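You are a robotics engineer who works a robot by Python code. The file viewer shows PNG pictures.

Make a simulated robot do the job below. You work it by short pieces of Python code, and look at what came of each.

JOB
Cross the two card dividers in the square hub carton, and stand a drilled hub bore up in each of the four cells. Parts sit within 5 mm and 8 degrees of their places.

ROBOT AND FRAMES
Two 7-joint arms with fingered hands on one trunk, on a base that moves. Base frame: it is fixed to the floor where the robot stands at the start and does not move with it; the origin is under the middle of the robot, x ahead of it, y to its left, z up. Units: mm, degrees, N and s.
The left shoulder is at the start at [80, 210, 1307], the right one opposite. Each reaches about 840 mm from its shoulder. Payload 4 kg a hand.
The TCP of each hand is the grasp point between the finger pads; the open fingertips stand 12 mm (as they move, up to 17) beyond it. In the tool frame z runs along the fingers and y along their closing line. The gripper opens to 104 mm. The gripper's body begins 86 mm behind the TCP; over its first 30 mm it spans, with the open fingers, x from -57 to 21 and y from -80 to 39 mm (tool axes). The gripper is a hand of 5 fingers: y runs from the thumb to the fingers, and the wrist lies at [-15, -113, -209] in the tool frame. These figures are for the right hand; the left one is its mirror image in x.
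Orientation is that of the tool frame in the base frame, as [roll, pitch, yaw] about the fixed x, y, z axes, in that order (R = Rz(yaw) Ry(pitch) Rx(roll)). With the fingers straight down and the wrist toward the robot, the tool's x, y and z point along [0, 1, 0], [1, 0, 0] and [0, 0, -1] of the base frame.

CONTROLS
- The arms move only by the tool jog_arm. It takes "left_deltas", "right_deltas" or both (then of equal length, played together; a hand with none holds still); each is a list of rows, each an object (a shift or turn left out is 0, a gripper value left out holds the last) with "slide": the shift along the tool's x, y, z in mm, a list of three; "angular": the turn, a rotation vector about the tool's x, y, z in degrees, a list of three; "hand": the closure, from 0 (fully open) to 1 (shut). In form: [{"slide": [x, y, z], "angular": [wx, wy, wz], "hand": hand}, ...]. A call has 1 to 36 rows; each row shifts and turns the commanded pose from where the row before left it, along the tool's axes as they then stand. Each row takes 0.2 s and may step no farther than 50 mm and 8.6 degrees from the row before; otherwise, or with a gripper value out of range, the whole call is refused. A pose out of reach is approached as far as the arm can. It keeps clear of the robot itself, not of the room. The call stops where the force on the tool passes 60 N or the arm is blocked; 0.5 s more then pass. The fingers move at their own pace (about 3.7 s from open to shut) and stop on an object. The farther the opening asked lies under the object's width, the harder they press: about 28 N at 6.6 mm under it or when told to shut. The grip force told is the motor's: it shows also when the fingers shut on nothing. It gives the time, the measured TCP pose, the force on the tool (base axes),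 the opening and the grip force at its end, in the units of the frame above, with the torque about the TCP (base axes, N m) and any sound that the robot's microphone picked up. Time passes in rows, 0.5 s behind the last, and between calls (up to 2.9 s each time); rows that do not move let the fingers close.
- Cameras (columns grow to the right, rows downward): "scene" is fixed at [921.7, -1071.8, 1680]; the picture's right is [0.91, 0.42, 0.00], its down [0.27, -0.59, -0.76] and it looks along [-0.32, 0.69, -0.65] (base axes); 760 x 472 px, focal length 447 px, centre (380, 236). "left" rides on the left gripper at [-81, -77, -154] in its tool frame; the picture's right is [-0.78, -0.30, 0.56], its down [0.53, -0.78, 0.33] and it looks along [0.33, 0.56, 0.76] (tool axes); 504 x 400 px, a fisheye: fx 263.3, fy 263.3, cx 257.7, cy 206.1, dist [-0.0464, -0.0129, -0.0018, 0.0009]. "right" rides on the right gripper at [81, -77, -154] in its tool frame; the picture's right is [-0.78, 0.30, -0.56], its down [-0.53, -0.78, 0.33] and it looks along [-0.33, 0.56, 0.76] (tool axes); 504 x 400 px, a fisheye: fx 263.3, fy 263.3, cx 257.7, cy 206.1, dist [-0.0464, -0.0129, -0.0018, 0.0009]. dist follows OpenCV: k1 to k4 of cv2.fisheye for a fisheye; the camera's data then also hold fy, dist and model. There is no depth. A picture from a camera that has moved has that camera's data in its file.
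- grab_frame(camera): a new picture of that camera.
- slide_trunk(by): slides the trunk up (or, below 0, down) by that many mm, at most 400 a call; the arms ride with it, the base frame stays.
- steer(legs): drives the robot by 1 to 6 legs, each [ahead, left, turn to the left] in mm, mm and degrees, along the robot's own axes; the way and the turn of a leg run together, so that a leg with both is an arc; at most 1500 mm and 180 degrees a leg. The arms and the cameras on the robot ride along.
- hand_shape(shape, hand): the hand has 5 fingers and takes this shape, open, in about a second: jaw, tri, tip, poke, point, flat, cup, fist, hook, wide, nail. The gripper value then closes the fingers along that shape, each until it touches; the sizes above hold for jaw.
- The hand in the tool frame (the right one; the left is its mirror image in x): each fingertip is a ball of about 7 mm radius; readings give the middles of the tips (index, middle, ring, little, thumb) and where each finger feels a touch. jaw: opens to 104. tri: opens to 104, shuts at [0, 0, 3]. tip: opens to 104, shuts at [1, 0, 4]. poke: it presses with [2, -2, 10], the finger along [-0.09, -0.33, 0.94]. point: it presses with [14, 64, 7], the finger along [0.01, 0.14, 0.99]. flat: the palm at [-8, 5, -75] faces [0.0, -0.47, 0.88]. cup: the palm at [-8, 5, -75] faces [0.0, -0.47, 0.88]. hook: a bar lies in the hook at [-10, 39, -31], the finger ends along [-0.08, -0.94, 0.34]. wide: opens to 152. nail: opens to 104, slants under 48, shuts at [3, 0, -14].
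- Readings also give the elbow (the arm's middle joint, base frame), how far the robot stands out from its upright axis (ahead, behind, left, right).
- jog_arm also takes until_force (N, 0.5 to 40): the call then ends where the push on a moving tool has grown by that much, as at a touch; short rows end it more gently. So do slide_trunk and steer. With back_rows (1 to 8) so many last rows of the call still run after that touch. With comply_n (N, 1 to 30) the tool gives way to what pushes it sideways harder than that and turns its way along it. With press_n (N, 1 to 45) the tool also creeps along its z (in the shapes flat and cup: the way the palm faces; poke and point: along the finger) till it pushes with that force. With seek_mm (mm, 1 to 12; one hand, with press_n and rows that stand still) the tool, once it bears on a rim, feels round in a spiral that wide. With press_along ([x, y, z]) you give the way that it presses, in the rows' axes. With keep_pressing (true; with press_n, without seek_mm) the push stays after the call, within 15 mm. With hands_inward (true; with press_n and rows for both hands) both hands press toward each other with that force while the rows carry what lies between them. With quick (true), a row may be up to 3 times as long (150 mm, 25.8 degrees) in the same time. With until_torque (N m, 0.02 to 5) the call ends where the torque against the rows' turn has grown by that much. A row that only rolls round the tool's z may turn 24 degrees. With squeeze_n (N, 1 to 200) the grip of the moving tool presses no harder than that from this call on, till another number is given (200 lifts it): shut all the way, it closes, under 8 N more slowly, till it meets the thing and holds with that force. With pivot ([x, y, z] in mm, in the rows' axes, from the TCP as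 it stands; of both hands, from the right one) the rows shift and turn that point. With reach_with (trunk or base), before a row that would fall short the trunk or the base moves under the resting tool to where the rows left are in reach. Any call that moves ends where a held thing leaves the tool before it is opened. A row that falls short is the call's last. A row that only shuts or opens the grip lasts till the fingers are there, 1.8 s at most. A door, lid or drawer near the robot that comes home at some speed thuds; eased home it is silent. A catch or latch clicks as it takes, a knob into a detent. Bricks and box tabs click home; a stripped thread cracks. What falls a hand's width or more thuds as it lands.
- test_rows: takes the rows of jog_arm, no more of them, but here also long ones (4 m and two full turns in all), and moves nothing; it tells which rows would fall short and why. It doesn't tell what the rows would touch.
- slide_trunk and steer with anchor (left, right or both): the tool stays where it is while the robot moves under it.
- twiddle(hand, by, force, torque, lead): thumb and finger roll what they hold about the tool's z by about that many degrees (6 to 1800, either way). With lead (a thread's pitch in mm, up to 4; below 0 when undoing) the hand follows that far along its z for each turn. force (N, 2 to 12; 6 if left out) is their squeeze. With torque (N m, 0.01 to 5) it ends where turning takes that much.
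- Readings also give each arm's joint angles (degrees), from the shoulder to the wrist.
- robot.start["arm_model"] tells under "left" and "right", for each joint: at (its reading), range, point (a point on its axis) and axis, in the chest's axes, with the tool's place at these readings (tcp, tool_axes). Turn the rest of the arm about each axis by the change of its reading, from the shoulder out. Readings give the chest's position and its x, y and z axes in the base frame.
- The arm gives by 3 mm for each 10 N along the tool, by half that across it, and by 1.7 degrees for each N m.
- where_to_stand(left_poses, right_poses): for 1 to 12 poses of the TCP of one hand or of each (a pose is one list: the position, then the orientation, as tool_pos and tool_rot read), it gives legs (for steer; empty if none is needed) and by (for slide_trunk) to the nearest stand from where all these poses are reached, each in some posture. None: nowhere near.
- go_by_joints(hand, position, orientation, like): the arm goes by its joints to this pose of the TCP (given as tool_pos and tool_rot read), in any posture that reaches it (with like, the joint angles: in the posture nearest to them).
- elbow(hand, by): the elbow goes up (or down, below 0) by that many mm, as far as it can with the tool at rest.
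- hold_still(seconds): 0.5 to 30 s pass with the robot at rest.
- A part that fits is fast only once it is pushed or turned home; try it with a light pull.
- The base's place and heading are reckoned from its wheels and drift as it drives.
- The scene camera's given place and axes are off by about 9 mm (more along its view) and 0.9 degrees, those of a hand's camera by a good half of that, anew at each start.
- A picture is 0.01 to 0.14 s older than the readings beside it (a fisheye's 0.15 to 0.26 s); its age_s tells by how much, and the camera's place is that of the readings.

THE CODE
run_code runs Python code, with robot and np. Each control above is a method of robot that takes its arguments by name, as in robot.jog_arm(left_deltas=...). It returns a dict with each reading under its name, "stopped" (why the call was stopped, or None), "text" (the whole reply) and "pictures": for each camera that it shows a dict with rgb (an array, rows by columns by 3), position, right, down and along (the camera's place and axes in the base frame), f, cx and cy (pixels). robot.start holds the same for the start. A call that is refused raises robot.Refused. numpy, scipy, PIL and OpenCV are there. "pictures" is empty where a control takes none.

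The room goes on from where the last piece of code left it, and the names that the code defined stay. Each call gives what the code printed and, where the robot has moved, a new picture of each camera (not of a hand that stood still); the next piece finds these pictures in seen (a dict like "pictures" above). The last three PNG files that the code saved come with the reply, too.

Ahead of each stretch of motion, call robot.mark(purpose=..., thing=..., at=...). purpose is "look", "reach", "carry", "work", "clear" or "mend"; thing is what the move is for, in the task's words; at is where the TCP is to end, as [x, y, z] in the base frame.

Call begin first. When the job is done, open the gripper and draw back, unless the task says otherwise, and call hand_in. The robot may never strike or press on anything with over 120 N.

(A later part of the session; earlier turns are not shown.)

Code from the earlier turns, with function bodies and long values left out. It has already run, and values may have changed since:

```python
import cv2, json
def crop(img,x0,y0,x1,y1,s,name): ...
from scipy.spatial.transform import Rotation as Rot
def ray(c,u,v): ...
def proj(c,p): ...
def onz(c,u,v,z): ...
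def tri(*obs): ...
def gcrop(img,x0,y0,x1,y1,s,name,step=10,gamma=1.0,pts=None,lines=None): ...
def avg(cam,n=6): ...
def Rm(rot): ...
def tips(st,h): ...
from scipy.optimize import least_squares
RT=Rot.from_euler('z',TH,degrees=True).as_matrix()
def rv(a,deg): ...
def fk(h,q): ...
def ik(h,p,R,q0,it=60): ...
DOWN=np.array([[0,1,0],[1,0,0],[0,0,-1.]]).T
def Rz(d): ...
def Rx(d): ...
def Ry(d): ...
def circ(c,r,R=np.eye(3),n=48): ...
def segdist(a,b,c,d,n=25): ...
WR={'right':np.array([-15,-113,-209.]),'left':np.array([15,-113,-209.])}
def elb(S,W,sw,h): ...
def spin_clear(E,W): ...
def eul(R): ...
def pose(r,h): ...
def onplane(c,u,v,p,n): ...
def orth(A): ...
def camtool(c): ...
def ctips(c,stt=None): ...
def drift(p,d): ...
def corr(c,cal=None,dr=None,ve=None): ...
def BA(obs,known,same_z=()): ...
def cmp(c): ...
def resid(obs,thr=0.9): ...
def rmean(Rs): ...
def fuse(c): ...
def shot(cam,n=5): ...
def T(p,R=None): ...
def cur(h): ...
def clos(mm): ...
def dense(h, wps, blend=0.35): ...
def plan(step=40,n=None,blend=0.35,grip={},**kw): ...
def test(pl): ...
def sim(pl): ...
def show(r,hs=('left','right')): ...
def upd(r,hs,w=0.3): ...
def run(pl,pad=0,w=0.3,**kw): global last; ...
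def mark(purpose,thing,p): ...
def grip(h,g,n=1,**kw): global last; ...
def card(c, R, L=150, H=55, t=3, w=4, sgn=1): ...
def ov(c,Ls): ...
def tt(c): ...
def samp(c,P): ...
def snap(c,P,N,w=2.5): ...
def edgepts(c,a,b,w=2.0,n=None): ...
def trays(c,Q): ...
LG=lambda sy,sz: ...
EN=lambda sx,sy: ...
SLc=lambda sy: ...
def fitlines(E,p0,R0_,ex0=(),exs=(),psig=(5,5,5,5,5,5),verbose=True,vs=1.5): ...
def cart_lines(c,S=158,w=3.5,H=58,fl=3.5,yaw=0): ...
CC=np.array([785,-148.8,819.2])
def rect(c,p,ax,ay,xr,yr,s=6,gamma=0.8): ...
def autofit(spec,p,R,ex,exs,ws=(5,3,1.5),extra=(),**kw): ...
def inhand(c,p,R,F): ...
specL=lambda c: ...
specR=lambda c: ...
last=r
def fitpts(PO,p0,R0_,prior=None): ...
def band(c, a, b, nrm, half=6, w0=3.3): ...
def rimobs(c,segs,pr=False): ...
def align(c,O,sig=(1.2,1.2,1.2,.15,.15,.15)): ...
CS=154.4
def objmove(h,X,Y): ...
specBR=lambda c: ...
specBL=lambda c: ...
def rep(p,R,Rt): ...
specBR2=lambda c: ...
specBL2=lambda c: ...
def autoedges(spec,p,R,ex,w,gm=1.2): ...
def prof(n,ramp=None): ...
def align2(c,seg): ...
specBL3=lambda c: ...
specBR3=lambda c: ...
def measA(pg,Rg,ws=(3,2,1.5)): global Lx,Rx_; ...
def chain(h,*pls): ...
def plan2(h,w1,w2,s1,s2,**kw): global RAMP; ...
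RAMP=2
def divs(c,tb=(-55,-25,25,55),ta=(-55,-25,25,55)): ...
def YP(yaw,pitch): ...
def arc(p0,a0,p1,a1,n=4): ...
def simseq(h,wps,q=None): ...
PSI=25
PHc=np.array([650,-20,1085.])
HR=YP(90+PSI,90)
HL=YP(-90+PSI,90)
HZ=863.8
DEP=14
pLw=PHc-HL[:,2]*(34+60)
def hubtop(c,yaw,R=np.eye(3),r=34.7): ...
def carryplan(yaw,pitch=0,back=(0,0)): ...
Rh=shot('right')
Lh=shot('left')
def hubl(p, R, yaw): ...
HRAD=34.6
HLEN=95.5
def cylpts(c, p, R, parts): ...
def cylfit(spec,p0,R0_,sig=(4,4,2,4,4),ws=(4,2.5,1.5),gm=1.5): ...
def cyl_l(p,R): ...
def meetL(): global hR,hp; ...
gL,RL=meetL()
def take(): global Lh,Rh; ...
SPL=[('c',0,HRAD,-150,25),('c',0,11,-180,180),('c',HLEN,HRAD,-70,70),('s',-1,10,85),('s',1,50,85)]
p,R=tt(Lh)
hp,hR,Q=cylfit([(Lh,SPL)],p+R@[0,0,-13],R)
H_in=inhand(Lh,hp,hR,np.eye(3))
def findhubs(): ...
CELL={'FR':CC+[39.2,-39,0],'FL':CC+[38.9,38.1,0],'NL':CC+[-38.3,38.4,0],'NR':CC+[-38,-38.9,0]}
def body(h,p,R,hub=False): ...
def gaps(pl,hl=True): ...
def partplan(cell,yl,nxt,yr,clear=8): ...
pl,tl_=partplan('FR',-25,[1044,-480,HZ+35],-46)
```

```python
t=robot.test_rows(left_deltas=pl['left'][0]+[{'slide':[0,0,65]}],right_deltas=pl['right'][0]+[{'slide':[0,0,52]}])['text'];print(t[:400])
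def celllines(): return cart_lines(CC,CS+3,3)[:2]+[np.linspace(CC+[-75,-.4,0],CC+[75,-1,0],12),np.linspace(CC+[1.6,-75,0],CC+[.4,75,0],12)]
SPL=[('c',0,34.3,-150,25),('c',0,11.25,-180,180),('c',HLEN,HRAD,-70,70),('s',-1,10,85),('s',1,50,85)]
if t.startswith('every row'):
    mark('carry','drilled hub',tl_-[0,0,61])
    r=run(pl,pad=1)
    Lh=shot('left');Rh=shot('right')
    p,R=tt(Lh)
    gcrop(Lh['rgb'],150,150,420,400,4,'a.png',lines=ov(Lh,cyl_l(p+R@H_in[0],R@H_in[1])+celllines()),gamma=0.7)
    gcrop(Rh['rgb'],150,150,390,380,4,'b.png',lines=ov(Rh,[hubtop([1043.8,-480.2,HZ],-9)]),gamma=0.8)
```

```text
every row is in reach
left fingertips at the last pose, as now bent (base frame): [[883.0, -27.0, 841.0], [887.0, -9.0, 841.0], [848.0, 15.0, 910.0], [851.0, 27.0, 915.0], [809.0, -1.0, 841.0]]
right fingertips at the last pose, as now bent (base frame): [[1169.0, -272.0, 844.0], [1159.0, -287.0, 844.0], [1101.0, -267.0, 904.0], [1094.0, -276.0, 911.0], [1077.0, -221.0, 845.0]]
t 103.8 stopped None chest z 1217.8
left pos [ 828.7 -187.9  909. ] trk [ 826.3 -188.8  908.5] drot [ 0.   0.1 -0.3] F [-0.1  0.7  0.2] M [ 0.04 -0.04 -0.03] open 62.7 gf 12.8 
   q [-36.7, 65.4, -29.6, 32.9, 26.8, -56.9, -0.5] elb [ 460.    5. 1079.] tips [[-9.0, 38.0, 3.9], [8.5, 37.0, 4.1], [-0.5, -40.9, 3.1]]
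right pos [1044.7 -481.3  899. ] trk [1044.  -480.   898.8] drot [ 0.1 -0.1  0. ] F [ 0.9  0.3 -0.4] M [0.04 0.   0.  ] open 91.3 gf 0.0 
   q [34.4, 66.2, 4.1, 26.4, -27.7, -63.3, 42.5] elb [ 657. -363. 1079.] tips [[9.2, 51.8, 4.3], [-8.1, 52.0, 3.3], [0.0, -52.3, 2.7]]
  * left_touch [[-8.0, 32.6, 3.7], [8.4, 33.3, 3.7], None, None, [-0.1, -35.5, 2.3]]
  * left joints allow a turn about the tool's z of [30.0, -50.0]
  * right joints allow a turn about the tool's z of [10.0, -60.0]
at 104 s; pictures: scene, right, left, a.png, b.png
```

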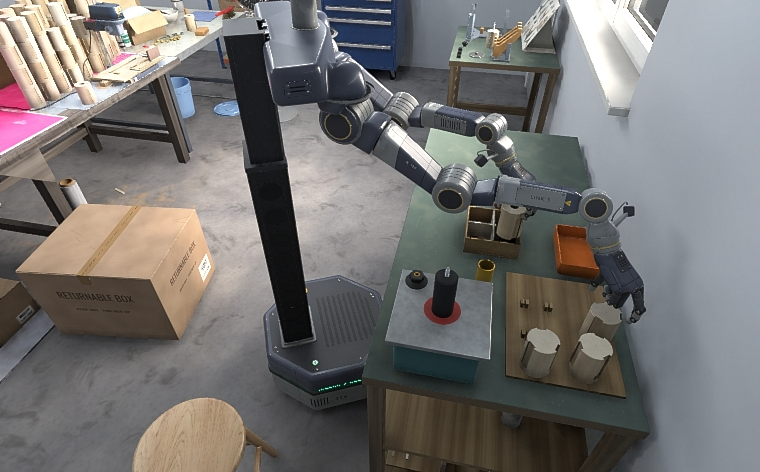

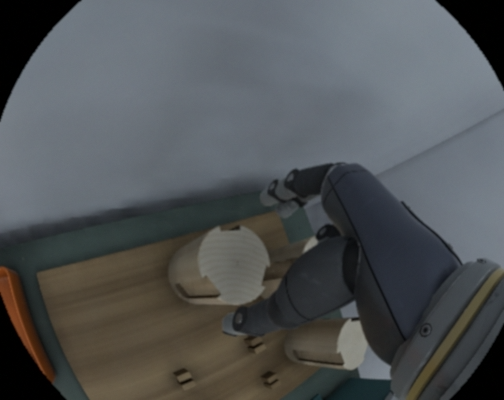

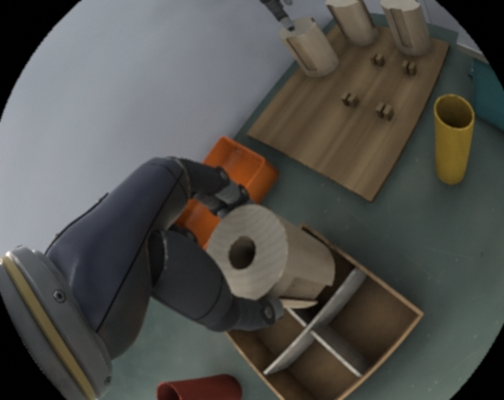

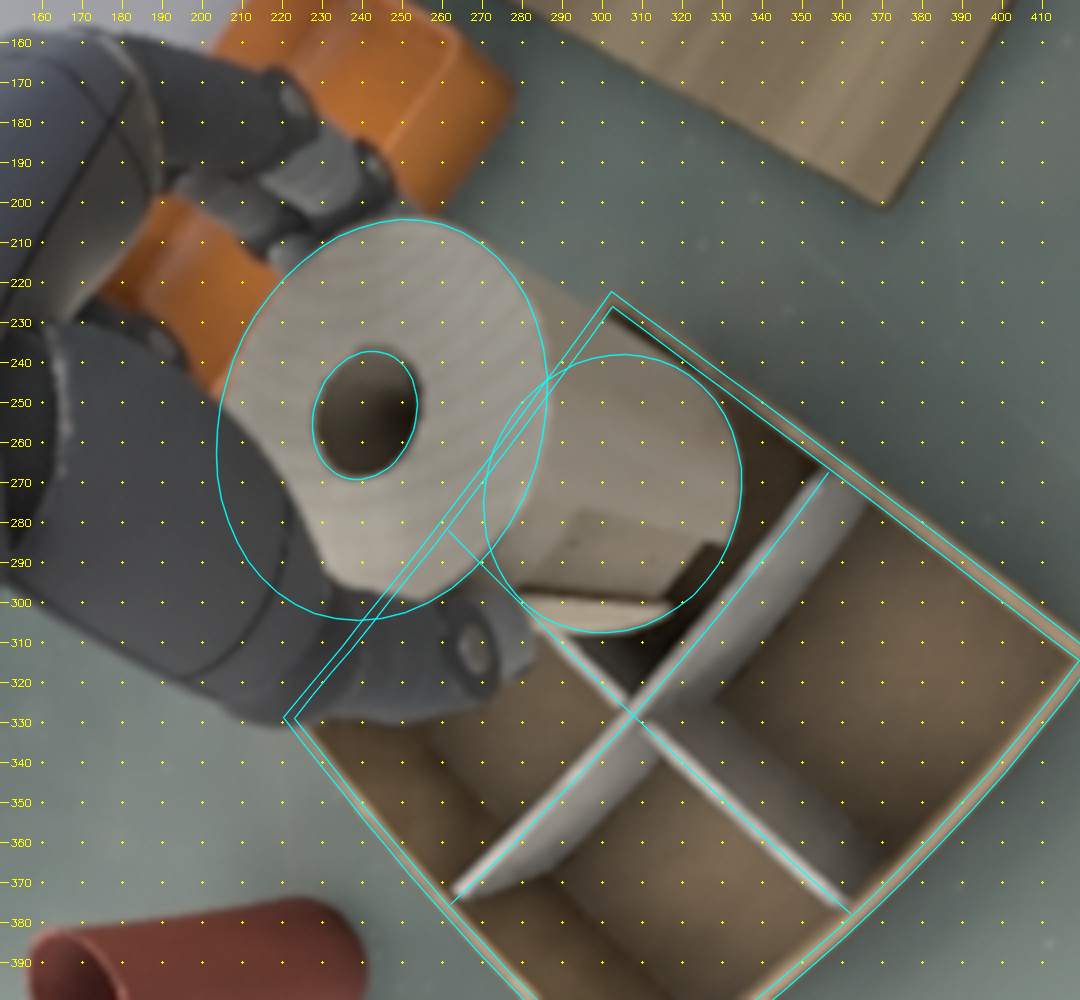

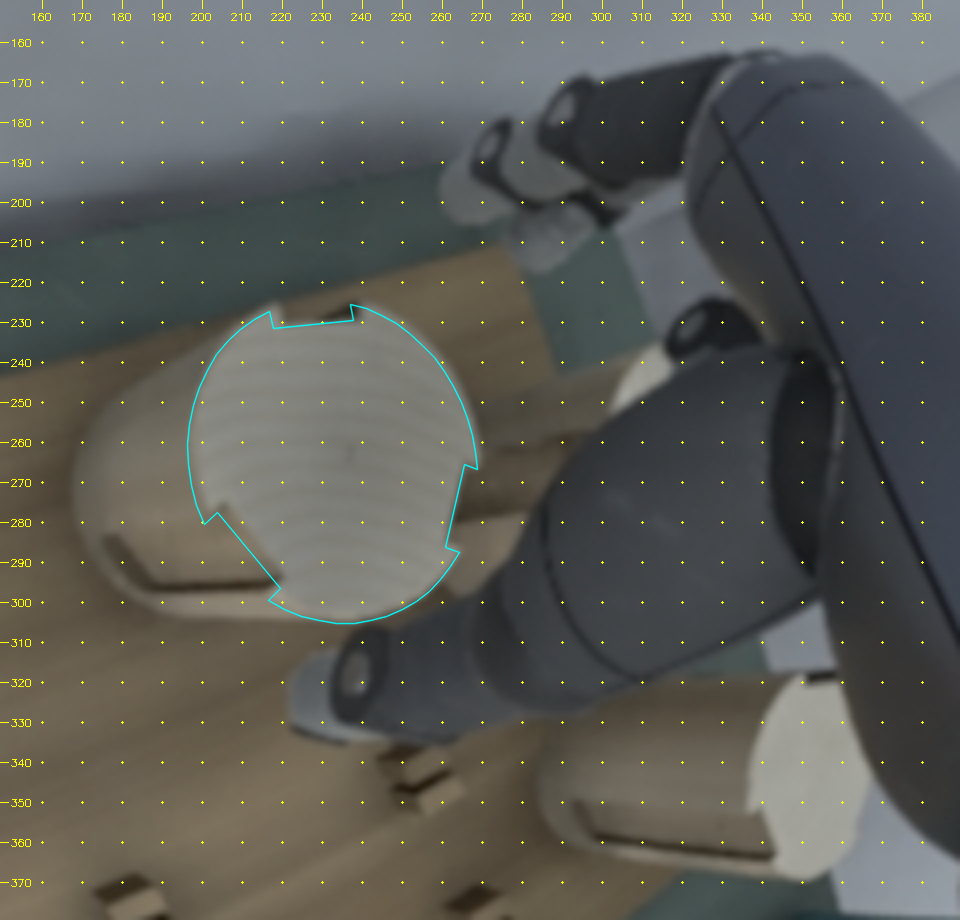

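```python
def meashub(cell,seg):
    global hp,hR,H_in
    align2(Lh,seg);p,R=tt(Lh);cc=corr(Lh);c0=corr(Lh,ve=np.zeros(6))
    A=np.stack([cc['right'],cc['down'],cc['along']],1)@np.stack([c0['right'],c0['down'],c0['along']],1).T
    p=(cc['position']+A@(RT@p-c0['position']))@RT;R=RT.T@A@RT@R
    hp,hR,Q=cylfit([(Lh,SPL)],p+R@H_in[0],R@H_in[1],sig=(3,3,1,3,3),ws=(3,2,1.5))
    H_in=(R.T@(hp-p),R.T@hR);print('in hand',H_in[0].round(1),np.degrees(Rot.from_matrix(H_in[1]).as_rotvec()).round(1))
    print('top off',(hp-CELL[cell]).round(1),'bottom off',(hp+hR[:,2]*HLEN-CELL[cell]).round(1))
    gcrop(Lh['rgb'],150,150,420,400,4,'a.png',lines=ov(Lh,cyl_l(hp,hR)+celllines()),gamma=0.7,pts=Q[0])
meashub('FR',[('R',t) for t in(-60,-35,-15,20,50)]+[('N',t) for t in(-60,-35,-15,12)]+[('L',t) for t in(-12,15,35,55)])
divs(Lh,tb=(-55,-25,15),ta=(-55,-25,25,55))
Sx=shot('scene');gcrop(Sx['rgb'],455,180,545,265,11,'c.png',lines=ov(Sx,cyl_l(hp,hR)[:2]+celllines()),gamma=0.7)
```

```text
left shift(table) [-0.04  0.09  0.44] rot [0.04 0.09 0.29] res mm 0.5
left shift(table) [-0.18  0.07  0.42] rot [0.04 0.06 0.27] res mm 0.46
cyl [-1.01, -0.14, -0.09, -0.12, 0.53] sd [0.17, 0.24, 0.36, 0.18, 0.13] n [102] med 0.3
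in hand [ -1.   -2.3 -14.3] [0.5 0.3 0. ]
top off [  1.3  -0.4 104.1] bottom off [1.6 0.5 8.6]
 B v: [(-55, -0.0), (-25, -0.1), (15, -0.4)]  A u: [(-55, 1.2), (-25, 0.9), (25, 0.6), (55, 0.3)]
at 104 s; pictures: a.png, c.png
```

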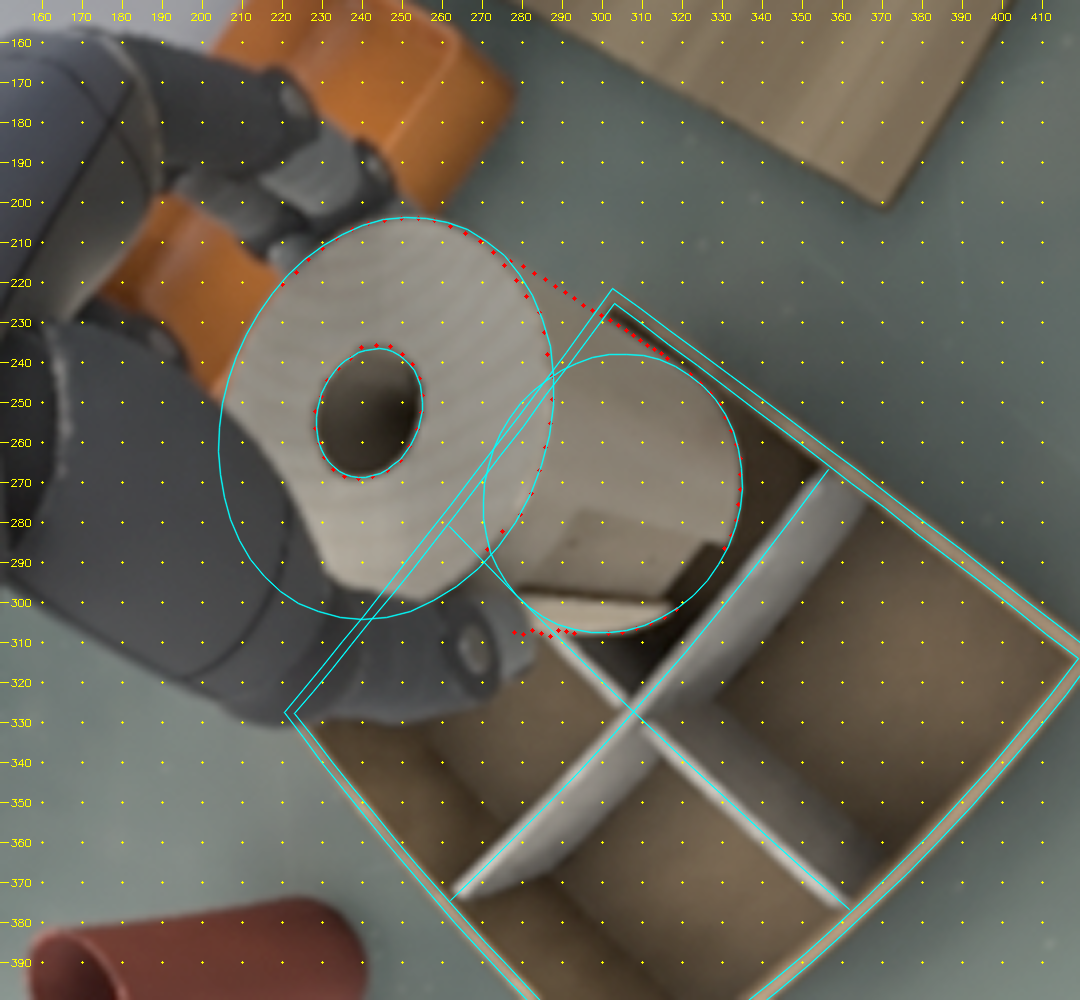

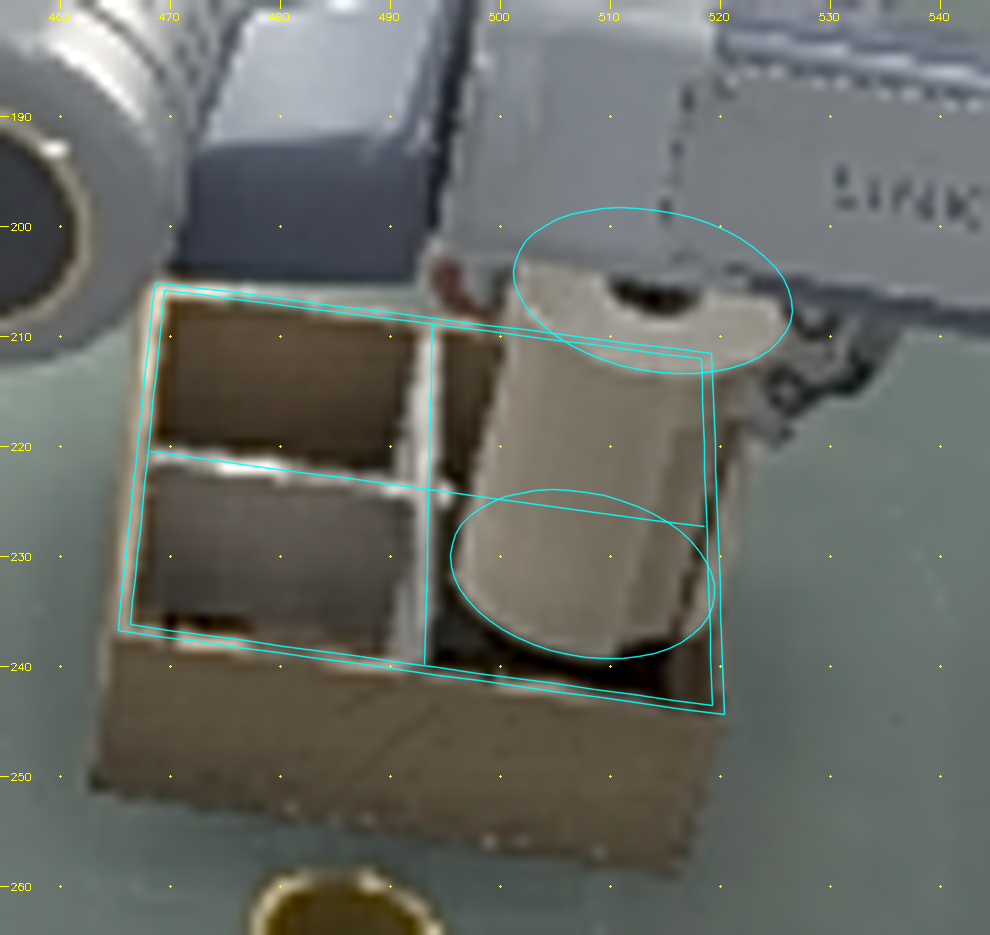

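```python
CELL={'FR':CC+[39.0,-38.8,0],'FL':CC+[38.8,38.3,0],'NL':CC+[-38.4,38.5,0],'NR':CC+[-38.1,-38.7,0]}
def lower(cell):
    global RAMP
    ax=hR[:,2];k=np.cross(ax,[0,0,-1.]);Rv=Rot.from_rotvec(k).as_matrix()@hR;X=(hp,hR)
    W=lambda z:objmove('left',X,(CELL[cell]+[0,0,HLEN+z],Rv));z0=cur('left')[0][2];b0=(hp+hR[:,2]*HLEN-CC)[2]
    RAMP=3;pl=plan2('left',[W(3.5),W(-49)],[W(-58)],5,1.3)
    r=run(pl,until_force=3);print('bottom at',round(b0+cur('left')[0][2]-z0,1))
    return r,b0+cur('left')[0][2]-z0
r,zb=lower('FR')
Lh=shot('left')
meashub('FR',[('R',t) for t in(-60,-35,-15,20)]+[('N',t) for t in(-60,-35,-15)]+[('L',t) for t in(-25,-12,12)])
```

```text
t 108.4 stopped None chest z 1217.9
left pos [ 825.2 -188.6  844. ] trk [ 825.5 -188.1  842.1] drot [ 0.1 -0.2 -0.2] F [ 0.5 -1.1  1.3] M [0.03 0.01 0.02] open 63.4 gf 12.5 
   q [-38.4, 62.1, -28.8, 25.8, 27.3, -47.1, -3.0] elb [ 450.    0. 1063.] tips [[-7.9, 37.6, 4.3], [8.8, 37.8, 4.7], [-0.8, -41.0, 3.0]]
  * left_touch [[-7.5, 31.9, 3.9], [8.1, 33.3, 4.0], None, None, [0.1, -35.6, 3.2]]
  * left joints allow a turn about the tool's z of [20.0, -50.0]
bottom at -57.4
left shift(table) [ 0.16 -0.42  1.82] rot [ 0.01 -0.06  0.39] res mm 0.15
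left shift(table) [-0.4  -0.5   1.44] rot [ 0.04 -0.23  0.37] res mm 1.09
cyl [-0.06, 0.18, 0.06, -0.14, 0.21] sd [0.17, 0.25, 0.37, 0.2, 0.17] n [100] med 0.3
in hand [ -1.   -2.2 -14.3] [0.3 0.5 0. ]
top off [-1.9 -1.1 41. ] bottom off [ -0.6  -0.9 -54.5]
at 108 s; pictures: scene, left, a.png
```

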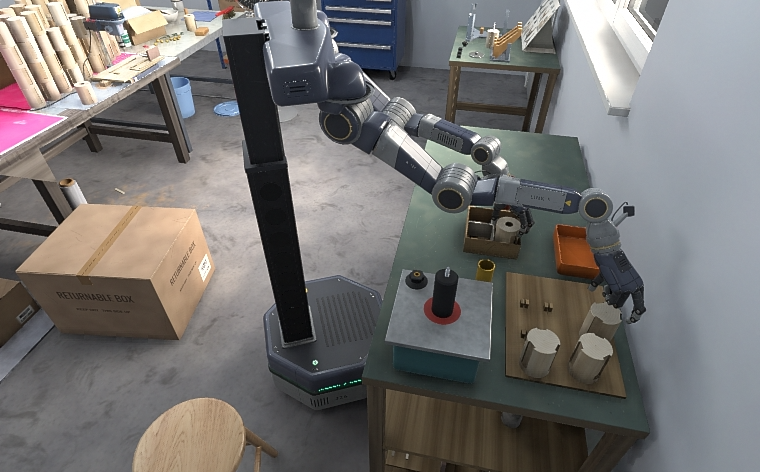

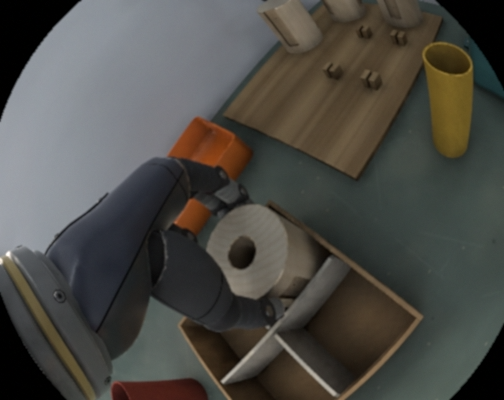

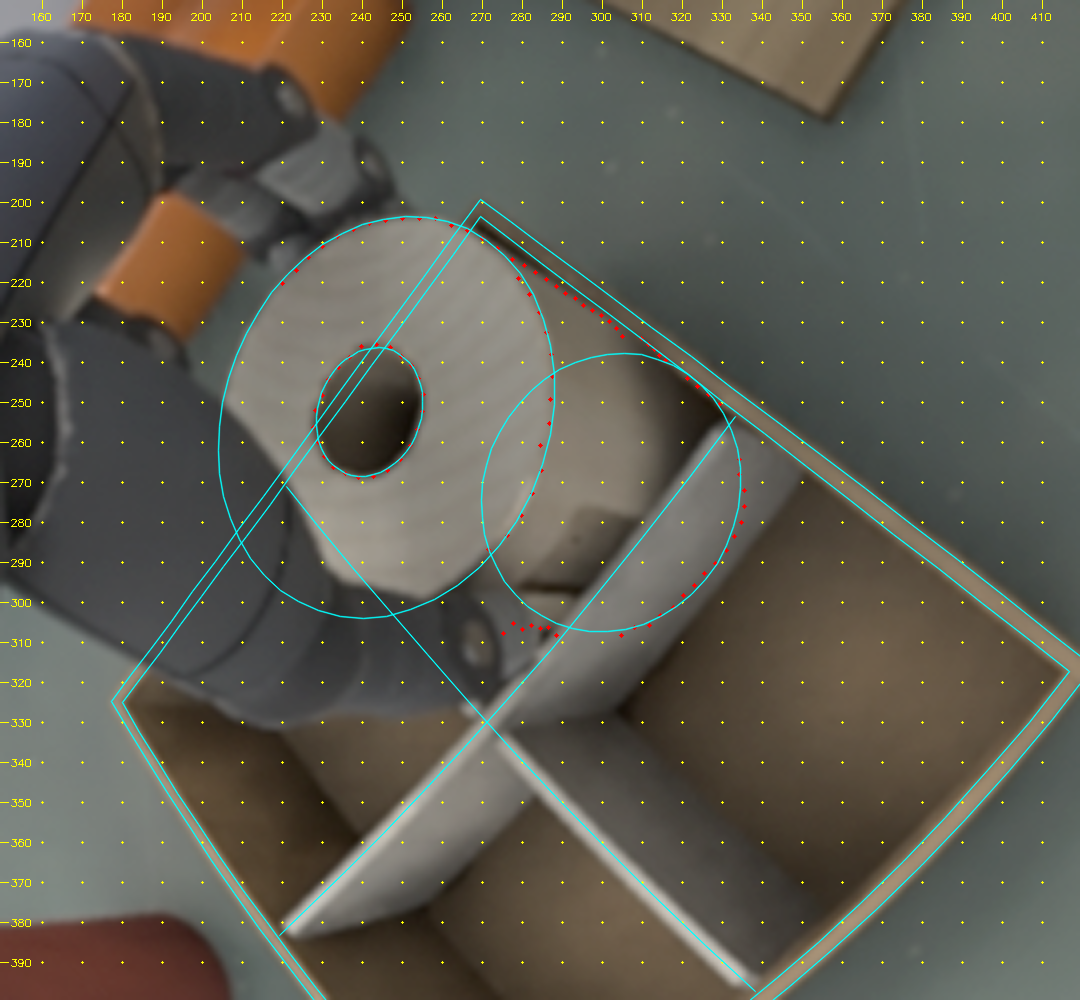

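```python
mark('clear','drilled hub',cur('left')[0]+[0,0,70])
Lprev=Lh
r=grip('left',clos(80))
Lh=shot('left');Lh['ve']=Lprev['ve'];Rh=shot('right')
hp2,hR2,Q=cylfit([(Lh,SPL[:2])],hp,hR,sig=(3,3,2,.5,.5));print('top now',(hp2-CELL['FR']).round(1))
def nexthub(xy):
    p,R=tt(Rh);c_,R_,Q=cylfit([(Rh,[('c',0,HRAD,-180,180)])],np.r_[xy,HZ],DOWN,sig=(4,4,.3,.05,.05));gcrop(Rh['rgb'],150,150,390,380,3,'b.png',lines=ov(Rh,[circ(c_,HRAD)]),gamma=0.8,pts=Q[0])
    g=cur('right')[0]+(c_-p);g[2]=HZ-DEP;print(c_.round(1),g.round(1));return g
g=nexthub([1044,-480.5]);findhubs()
```

```text
t 109.9 stopped None chest z 1217.8
left pos [ 824.2 -188.8  843. ] trk [ 825.4 -188.2  842.7] drot [-0.  -0.1 -0.1] F [0.3 0.3 0.1] M [-0.   -0.01  0.03] open 81.4 gf 0.0 
   q [-38.4, 61.9, -28.8, 25.8, 27.3, -47.1, -3.1] elb [ 4.500e+02 -1.000e+00  1.062e+03] tips [[-8.2, 47.1, 3.9], [8.4, 46.6, 4.3], [0.1, -48.1, 3.0]]
  * left_mean force [0.43, -0.34, 0.81]
  * right_mean force [-0.02, 0.36, -0.1]
  * left joints allow a turn about the tool's z of [20.0, -50.0]
cyl [-1.11, 0.05, -1.04, 0.11, 0.04] sd [0.29, 0.38, 0.63, 0.4, 0.39] n [55] med 0.2
top now [-2.3 -2.2 42.1]
cyl [-0.03, 0.24, -1.88, -0.0, -0.0] sd [0.29, 0.12, 0.46, 0.05, 0.05] n [53] med 0.18
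[1044.2 -480.5  865.7] [1044.2 -480.2  849.8]
(array([ 895.5, -591.9]), -26, 3340)
(array([1005. , -583.4]), -53, 3341)
at 110 s; pictures: scene, left, b.png
```

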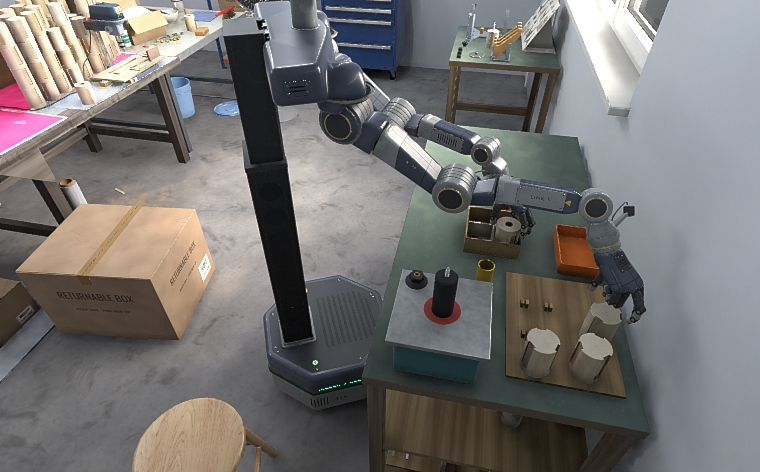

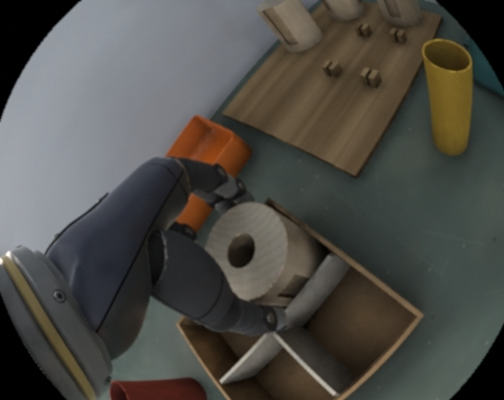

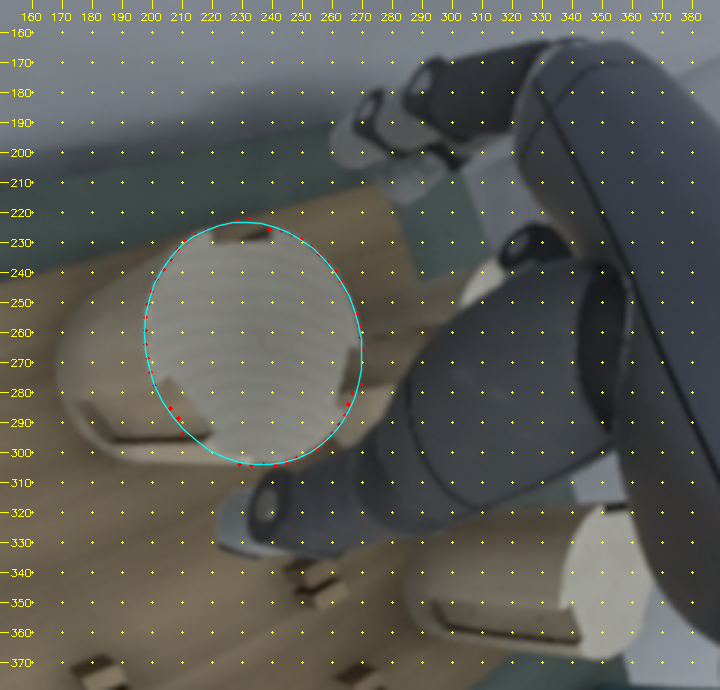

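```python
def fetch(g,yl):
    global Rh
    pl_,Rl=cur('left');a=pl_+[0,0,70]
    pl=plan(left=[(a,Rl)]+arc(a,(yl,0),pLw+HL@[2,-1,0],(-90+PSI,90),3),grip={'left':(clos(92),5)},step=46,blend=0.5)
    pr=plan(right=[(g,cur('right')[1])],step=16)['right'];n=len(pl['left'][0]);k=len(pr[0])
    pl['right']=(pr[0]+[{},{}]+[{'hand':1.0}]+[{} for i in range(n-k-3)],pr[1]+[pr[1][-1]]*(n-k))
    t=robot.test_rows(**{h+'_deltas':v[0] for h,v in pl.items()})['text'];assert t.startswith('every row'),t
    mark('reach','drilled hub',g)
    r=run(pl,squeeze_n=13);Rh=shot('right');return r
r=fetch(g,-25)
pl=carryplan(-46,back=(-15,15));sim(pl);test(pl)
for p,R in pl['right'][1]: print(p.round(0),(p+R@[0,0,81]).round(0),(p+R@WR['right']).round(0))
```

```text
t 114.6 stopped None chest z 1217.8
left pos [ 611.6   65.9 1083.6] trk [ 612.1   66.  1084. ] drot [-0.1  0.   0.3] F [ 0.6 -0.1  0.2] M [0.03 0.   0.03] open 93.8 gf 0.0 
   q [9.7, 24.3, -5.9, 68.9, 129.9, -93.3, -83.8] elb [278. 105. 937.] tips [[-8.9, 52.5, 3.9], [9.2, 53.1, 3.8], [0.4, -54.3, 3.1]]
right pos [1042.4 -481.1  851.7] trk [1044.2 -480.2  849.8] drot [ 0.1 -0.1  0. ] F [-0.4  0.3  0. ] M [ 0.02 -0.   -0.01] open 64.0 gf 13.3 
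   q [34.9, 65.4, 3.2, 18.7, -29.0, -55.8, 47.0] elb [ 651. -364. 1075.] tips [[9.5, 39.1, 3.5], [-9.9, 39.7, 4.0], [0.0, -40.6, 3.3]]
  * right_touch [[8.2, 34.3, 3.8], [-8.9, 34.0, 4.0], None, None, [-0.7, -34.9, 2.7]]
  * left joints allow a turn about the tool's z of [90.0, -270.0]
  * right joints allow a turn about the tool's z of [10.0, -60.0]
right 30 rows q [ 19.  22.  -9.  73. 131. -94. -82.] elbow [ 482. -323.  931.] wrist [ 766. -234.  972.] spindle 109 err 0.0
every row is in reach
right fingertips at the last pose, as now bent (base frame): [[650.0, 88.0, 1123.0], [664.0, 99.0, 1123.0], [719.0, 54.0, 1079.0], [732.0, 57.0, 1078.0], [658.0, 93.0, 1044.0]]
[1044. -480.  856.] [1044. -480.  775.] [ 954. -410. 1065.]
[1043. -480.  873.] [1044. -480.  792.] [ 954. -410. 1082.]
[1040. -477.  901.] [1040. -477.  820.] [ 951. -407. 1110.]
[1034. -471.  940.] [1034. -471.  859.] [ 944. -400. 1149.]
[1024. -460.  970.] [1026. -461.  889.] [ 926. -391. 1176.]
[1009. -444.  981.] [1016. -446.  900.] [ 895. -379. 1180.]
[ 994. -426.  986.] [1005. -430.  906.] [ 861. -370. 1175.]
[ 978. -408.  991.] [ 995. -413.  912.] [ 828. -363. 1170.]
[ 962. -390.  995.] [ 985. -395.  918.] [ 797. -360. 1164.]
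[ 947. -372. 1000.] [ 975. -375.  924.] [ 768. -360. 1157.]
[ 931. -354. 1005.] [ 964. -354.  931.] [ 742. -363. 1149.]
[ 915. -336. 1009.] [ 953. -332.  938.] [ 719. -368. 1141.]
[ 900. -319. 1014.] [ 941. -309.  945.] [ 700. -375. 1132.]
[ 884. -301. 1019.] [ 928. -285.  953.] [ 686. -383. 1122.]
[ 868. -283. 1024.] [ 914. -260.  961.] [ 676. -391. 1112.]
[ 853. -265. 1028.] [ 899. -235.  970.] [ 669. -398. 1102.]
[ 837. -247. 1033.] [ 883. -209.  978.] [ 667. -404. 1091.]
[ 821. -229. 1038.] [ 865. -183.  987.] [ 669. -408. 1080.]
[ 806. -211. 1043.] [ 845. -158.  996.] [ 675. -409. 1069.]
[ 790. -194. 1047.] [ 824. -133. 1006.] [ 683. -406. 1058.]
[ 774. -176. 1052.] [ 802. -109. 1015.] [ 693. -400. 1046.]
[ 758. -158. 1057.] [ 779.  -86. 1025.] [ 705. -389. 1035.]
[ 743. -140. 1061.] [ 755.  -65. 1035.] [ 717. -374. 1024.]
[ 727. -122. 1066.] [ 730.  -44. 1044.] [ 730. -354. 1013.]
[ 711. -104. 1071.] [ 705.  -25. 1055.] [ 742. -330. 1002.]
[ 696.  -87. 1076.] [ 680.   -8. 1065.] [ 752. -302.  991.]
[ 682.  -71. 1080.] [ 658.    6. 1074.] [ 759. -274.  982.]
[ 672.  -60. 1083.] [ 642.   16. 1080.] [ 763. -252.  977.]
[ 666.  -53. 1084.] [ 633.   21. 1084.] [ 766. -239.  973.]
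[ 664.  -51. 1085.] [ 630.   23. 1085.] [ 766. -234.  972.]
at 115 s; pictures: scene, right, left
```

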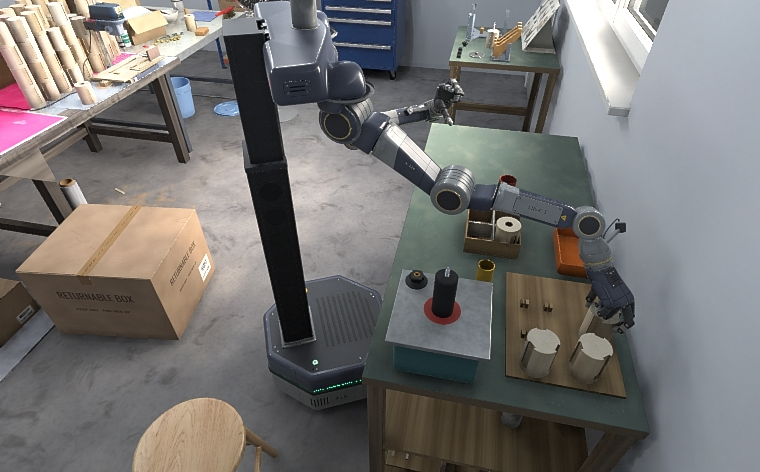

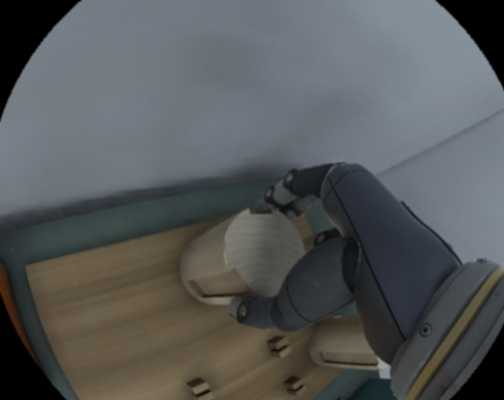

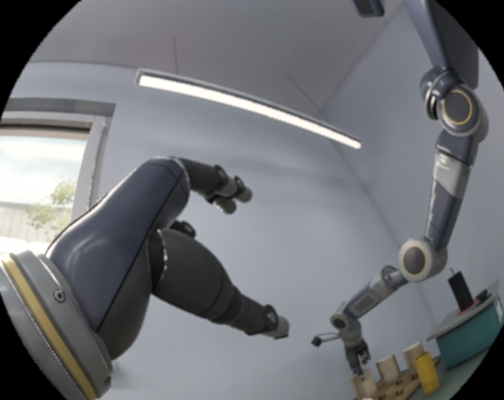

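```python
show(last)
print(sim(pl)); print(test(pl))
```

```text
t 114.6 stopped None chest z 1217.8
left pos [ 611.6   65.9 1083.6] trk [ 611.9   66.  1083.9] drot [-0.1  0.   0.2] F [ 0.6 -0.1  0.2] M [0.03 0.   0.03] open 93.8 gf 0.0 
   q [9.7, 24.3, -5.9, 68.9, 129.9, -93.3, -83.8] elb [278. 105. 937.] tips [[-8.9, 52.5, 3.9], [9.2, 53.1, 3.8], [0.4, -54.3, 3.1]]
right pos [1042.4 -481.1  851.7] trk [1043.7 -480.5  850.4] drot [ 0.1 -0.1  0. ] F [-0.4  0.3  0. ] M [ 0.02 -0.   -0.01] open 64.0 gf 13.3 
   q [34.9, 65.4, 3.2, 18.7, -29.0, -55.8, 47.0] elb [ 651. -364. 1075.] tips [[9.5, 39.1, 3.5], [-9.9, 39.7, 4.0], [0.0, -40.6, 3.3]]
  * right_touch [[8.2, 34.3, 3.8], [-8.9, 34.0, 4.0], None, None, [-0.7, -34.9, 2.7]]
  * left joints allow a turn about the tool's z of [90.0, -270.0]
  * right joints allow a turn about the tool's z of [10.0, -60.0]
right 30 rows q [ 19.  22.  -9.  73. 131. -94. -82.] elbow [ 482. -323.  931.] wrist [ 766. -234.  972.] spindle 109 err 0.0
None
every row is in reach
right fingertips at the last pose, as now bent (base frame): [[650.0, 88.0, 1123.0], [664.0, 99.0, 1123.0], [719.0, 54.0, 1079.0], [732.0, 57.0, 1078.0], [658.0, 93.0, 1044.0]]
None
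at 115 s; pictures: scene
```

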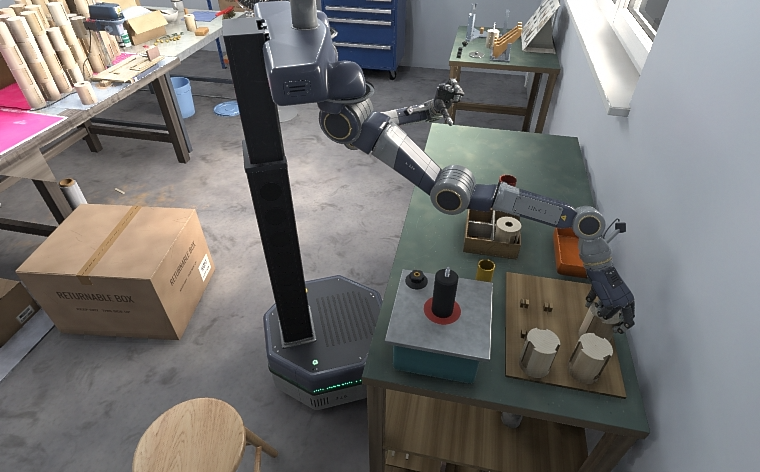

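```python
mark('carry','drilled hub',PHc-HR[:,2]*34); r=run(pl,pad=2)
Rh=shot('right');Lh=shot('left')
if not r['stopped']: gL,RL=meetL()
```

```text
t 121.7 stopped None chest z 1217.7
right pos [ 663.3  -49.4 1084.1] trk [ 664.4  -50.8 1085. ] drot [-0.4  0.1  0. ] F [ 0.5  0.2 -1.4] M [-0.07 -0.05  0.  ] open 64.4 gf 12.5 
   q [20.3, 21.2, -10.4, 73.3, 131.0, -93.7, -81.9] elb [ 482. -323.  933.] tips [[9.2, 37.8, 3.9], [-9.9, 39.7, 4.0], [0.0, -40.6, 3.3]]
  * left_mean force [0.03, 0.04, 0.15]
  * right_mean force [-0.05, -0.2, -1.87]
  * right_touch [[7.8, 34.3, 3.4], [-7.9, 33.9, 3.8], None, None, [0.0, -35.0, 3.5]]
  * right joints allow a turn about the tool's z of [270.0, -90.0]
cyl [1.26, -0.58, -0.06, 0.12, -0.65] sd [0.2, 0.48, 0.46, 0.34, 0.14] n [57] med 0.11
in right [  1.3  -0.1 -14.1]
cyl [2.03, 1.14, -2.79, -0.22, -0.02] sd [0.19, 0.2, 0.45, 0.31, 0.22] n [91] med 0.21
bore end in left [-1.4 -0.7 44.2] [-0.6 -0.9 -0.2]
at 122 s; pictures: scene, right, left, b.png
```

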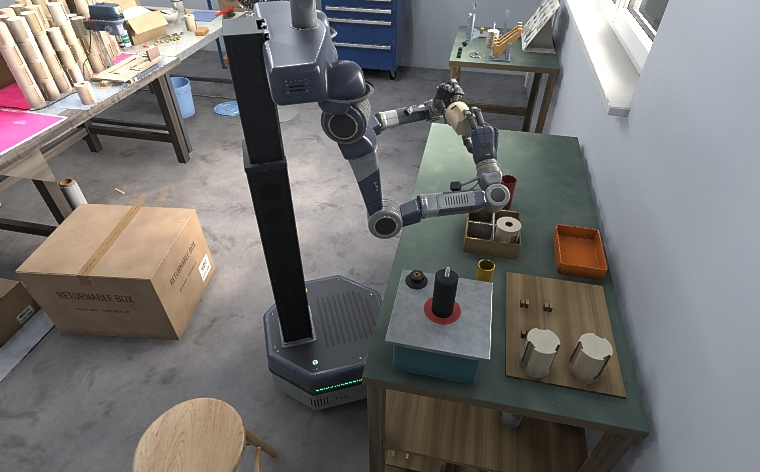

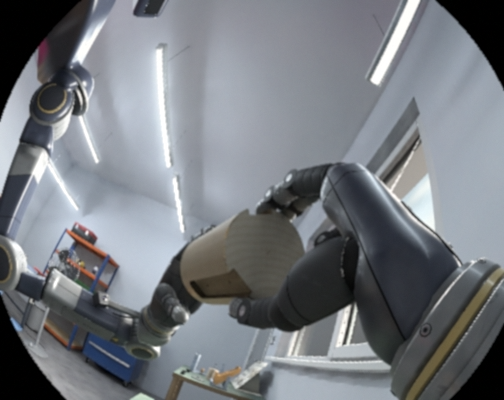

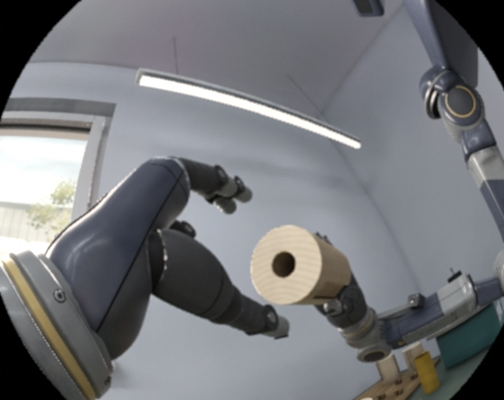

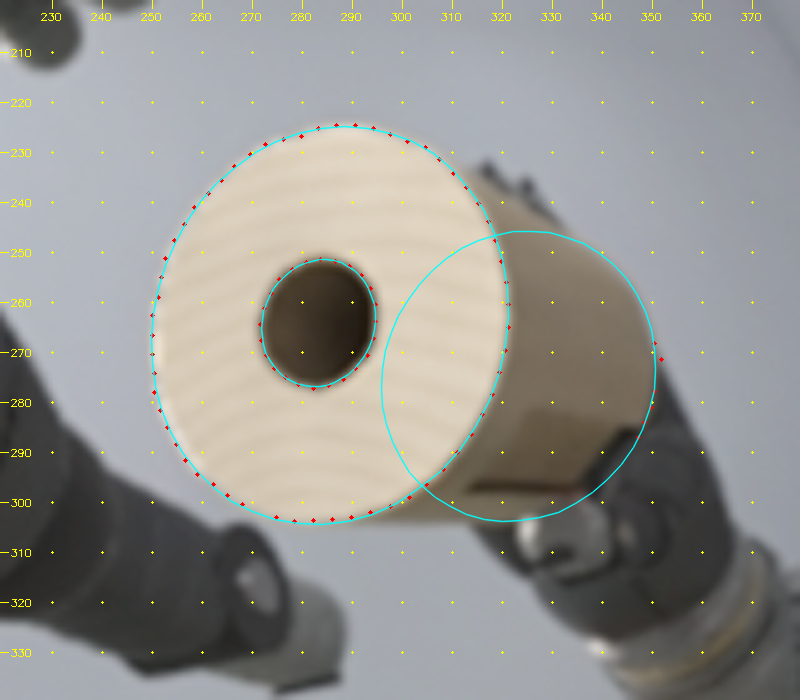

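```python
take()
p,R=tt(Lh);hp,hR,Q=cylfit([(Lh,SPL)],p+R@[0,0,-13],R);H_in=inhand(Lh,hp,hR,np.eye(3))
hs=findhubs()
pl,tl_=partplan('FL',-25,[1005,-583.4,HZ+35],-17); sim(pl);gaps(pl);test(pl)
```

```text
t 123.3 stopped None chest z 1217.7
left pos [ 634.9   13.7 1083.6] trk [ 634.7   13.5 1083.4] drot [0.1 0.  0.2] F [ 0.2 -0.  -0.1] M [-0.01  0.01 -0.01] open 85.0 gf 0.2 
   q [2.2, 23.8, -7.4, 68.9, 130.5, -87.1, -88.9] elb [286.  93. 932.] tips [[-8.9, 48.2, 4.0], [9.6, 48.8, 4.0], [0.8, -50.8, 3.0]]
  * right_touch [[8.1, 34.6, 4.3], [-7.2, 33.8, 3.3], None, None, [-0.6, -36.0, 3.3]]
  * left joints allow a turn about the tool's z of [90.0, -240.0]
t 125.2 stopped None chest z 1217.7
left pos [ 634.8   14.  1083.6] trk [ 634.8   13.6 1083.4] drot [-0.   0.1  0.3] F [-0.2  0.2  0.8] M [-0.02 -0.01  0.  ] open 62.7 gf 12.6 
   q [2.2, 23.8, -7.4, 69.0, 130.5, -87.1, -88.9] elb [286.  93. 932.] tips [[-9.4, 36.8, 3.9], [9.3, 39.0, 3.3], [0.0, -40.1, 3.6]]
  * left_mean force [-0.16, -0.11, 0.05]
  * left_touch [[-7.8, 33.6, 4.1], [7.9, 33.9, 4.3], None, None, [0.0, -34.6, 2.5]]
  * right_mean force [0.01, -0.03, -1.98]
  * right_touch [[8.1, 32.9, 4.0], [-7.6, 32.7, 4.4], None, None, [-0.9, -35.4, 3.2]]
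  * left joints allow a turn about the tool's z of [90.0, -240.0]
t 126.7 stopped None chest z 1217.7
right pos [ 663.8  -49.5 1084.5] trk [ 664.   -50.4 1084.7] drot [0.2 0.2 0.1] F [-0.3 -0.1  0.2] M [ 0.02 -0.    0.01] open 89.9 gf 0.1 
   q [20.1, 21.2, -10.3, 73.1, 131.4, -93.7, -82.1] elb [ 482. -323.  933.] tips [[9.2, 52.7, 4.5], [-9.2, 52.0, 3.8], [-0.3, -53.2, 2.9]]
  * left_mean force [-0.15, -0.03, 0.17]
  * left_touch [[-8.0, 33.5, 4.4], [7.8, 33.9, 4.0], None, None, [-0.4, -36.5, 3.7]]
  * right_mean force [-0.09, -0.13, -0.55]
  * right joints allow a turn about the tool's z of [270.0, -90.0]
cyl [0.37, -2.35, -0.43, -0.26, -0.35] sd [0.16, 0.2, 0.35, 0.14, 0.15] n [100] med 0.2
in hand [  0.37  -2.35 -13.43] [-0.26 -0.35  0.  ]
(array([ 895.4, -591.8]), -26, 3407)
(array([1005. , -583.4]), -53, 3422)
left 27 rows q [-26.  63. -34.  40.  33. -60.  -6.] elbow [ 455.   58. 1065.] wrist [ 730.  -52. 1119.] spindle 469 err 0.0
right 27 rows q [ 54.  62.  -5.  33.   9. -59.  -8.] elbow [ 619. -448. 1060.] wrist [ 892. -565. 1108.] spindle 29 err 0.0
gaps [2, 17, 33, 51, 67, 80, 94, 109, 125, 142, 159, 179, 199, 220, 243, 267, 281, 274, 269, 268, 270, 276, 291, 307, 315, 318, 320]
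every row is in reach
left fingertips at the last pose, as now bent (base frame): [[864.0, 47.0, 905.0], [869.0, 64.0, 905.0], [832.0, 89.0, 975.0], [832.0, 101.0, 980.0], [790.0, 73.0, 906.0]]
right fingertips at the last pose, as now bent (base frame): [[1158.0, -354.0, 895.0], [1156.0, -372.0, 895.0], [1096.0, -383.0, 955.0], [1094.0, -395.0, 963.0], [1052.0, -354.0, 896.0]]
at 127 s; pictures: scene, right, left
```

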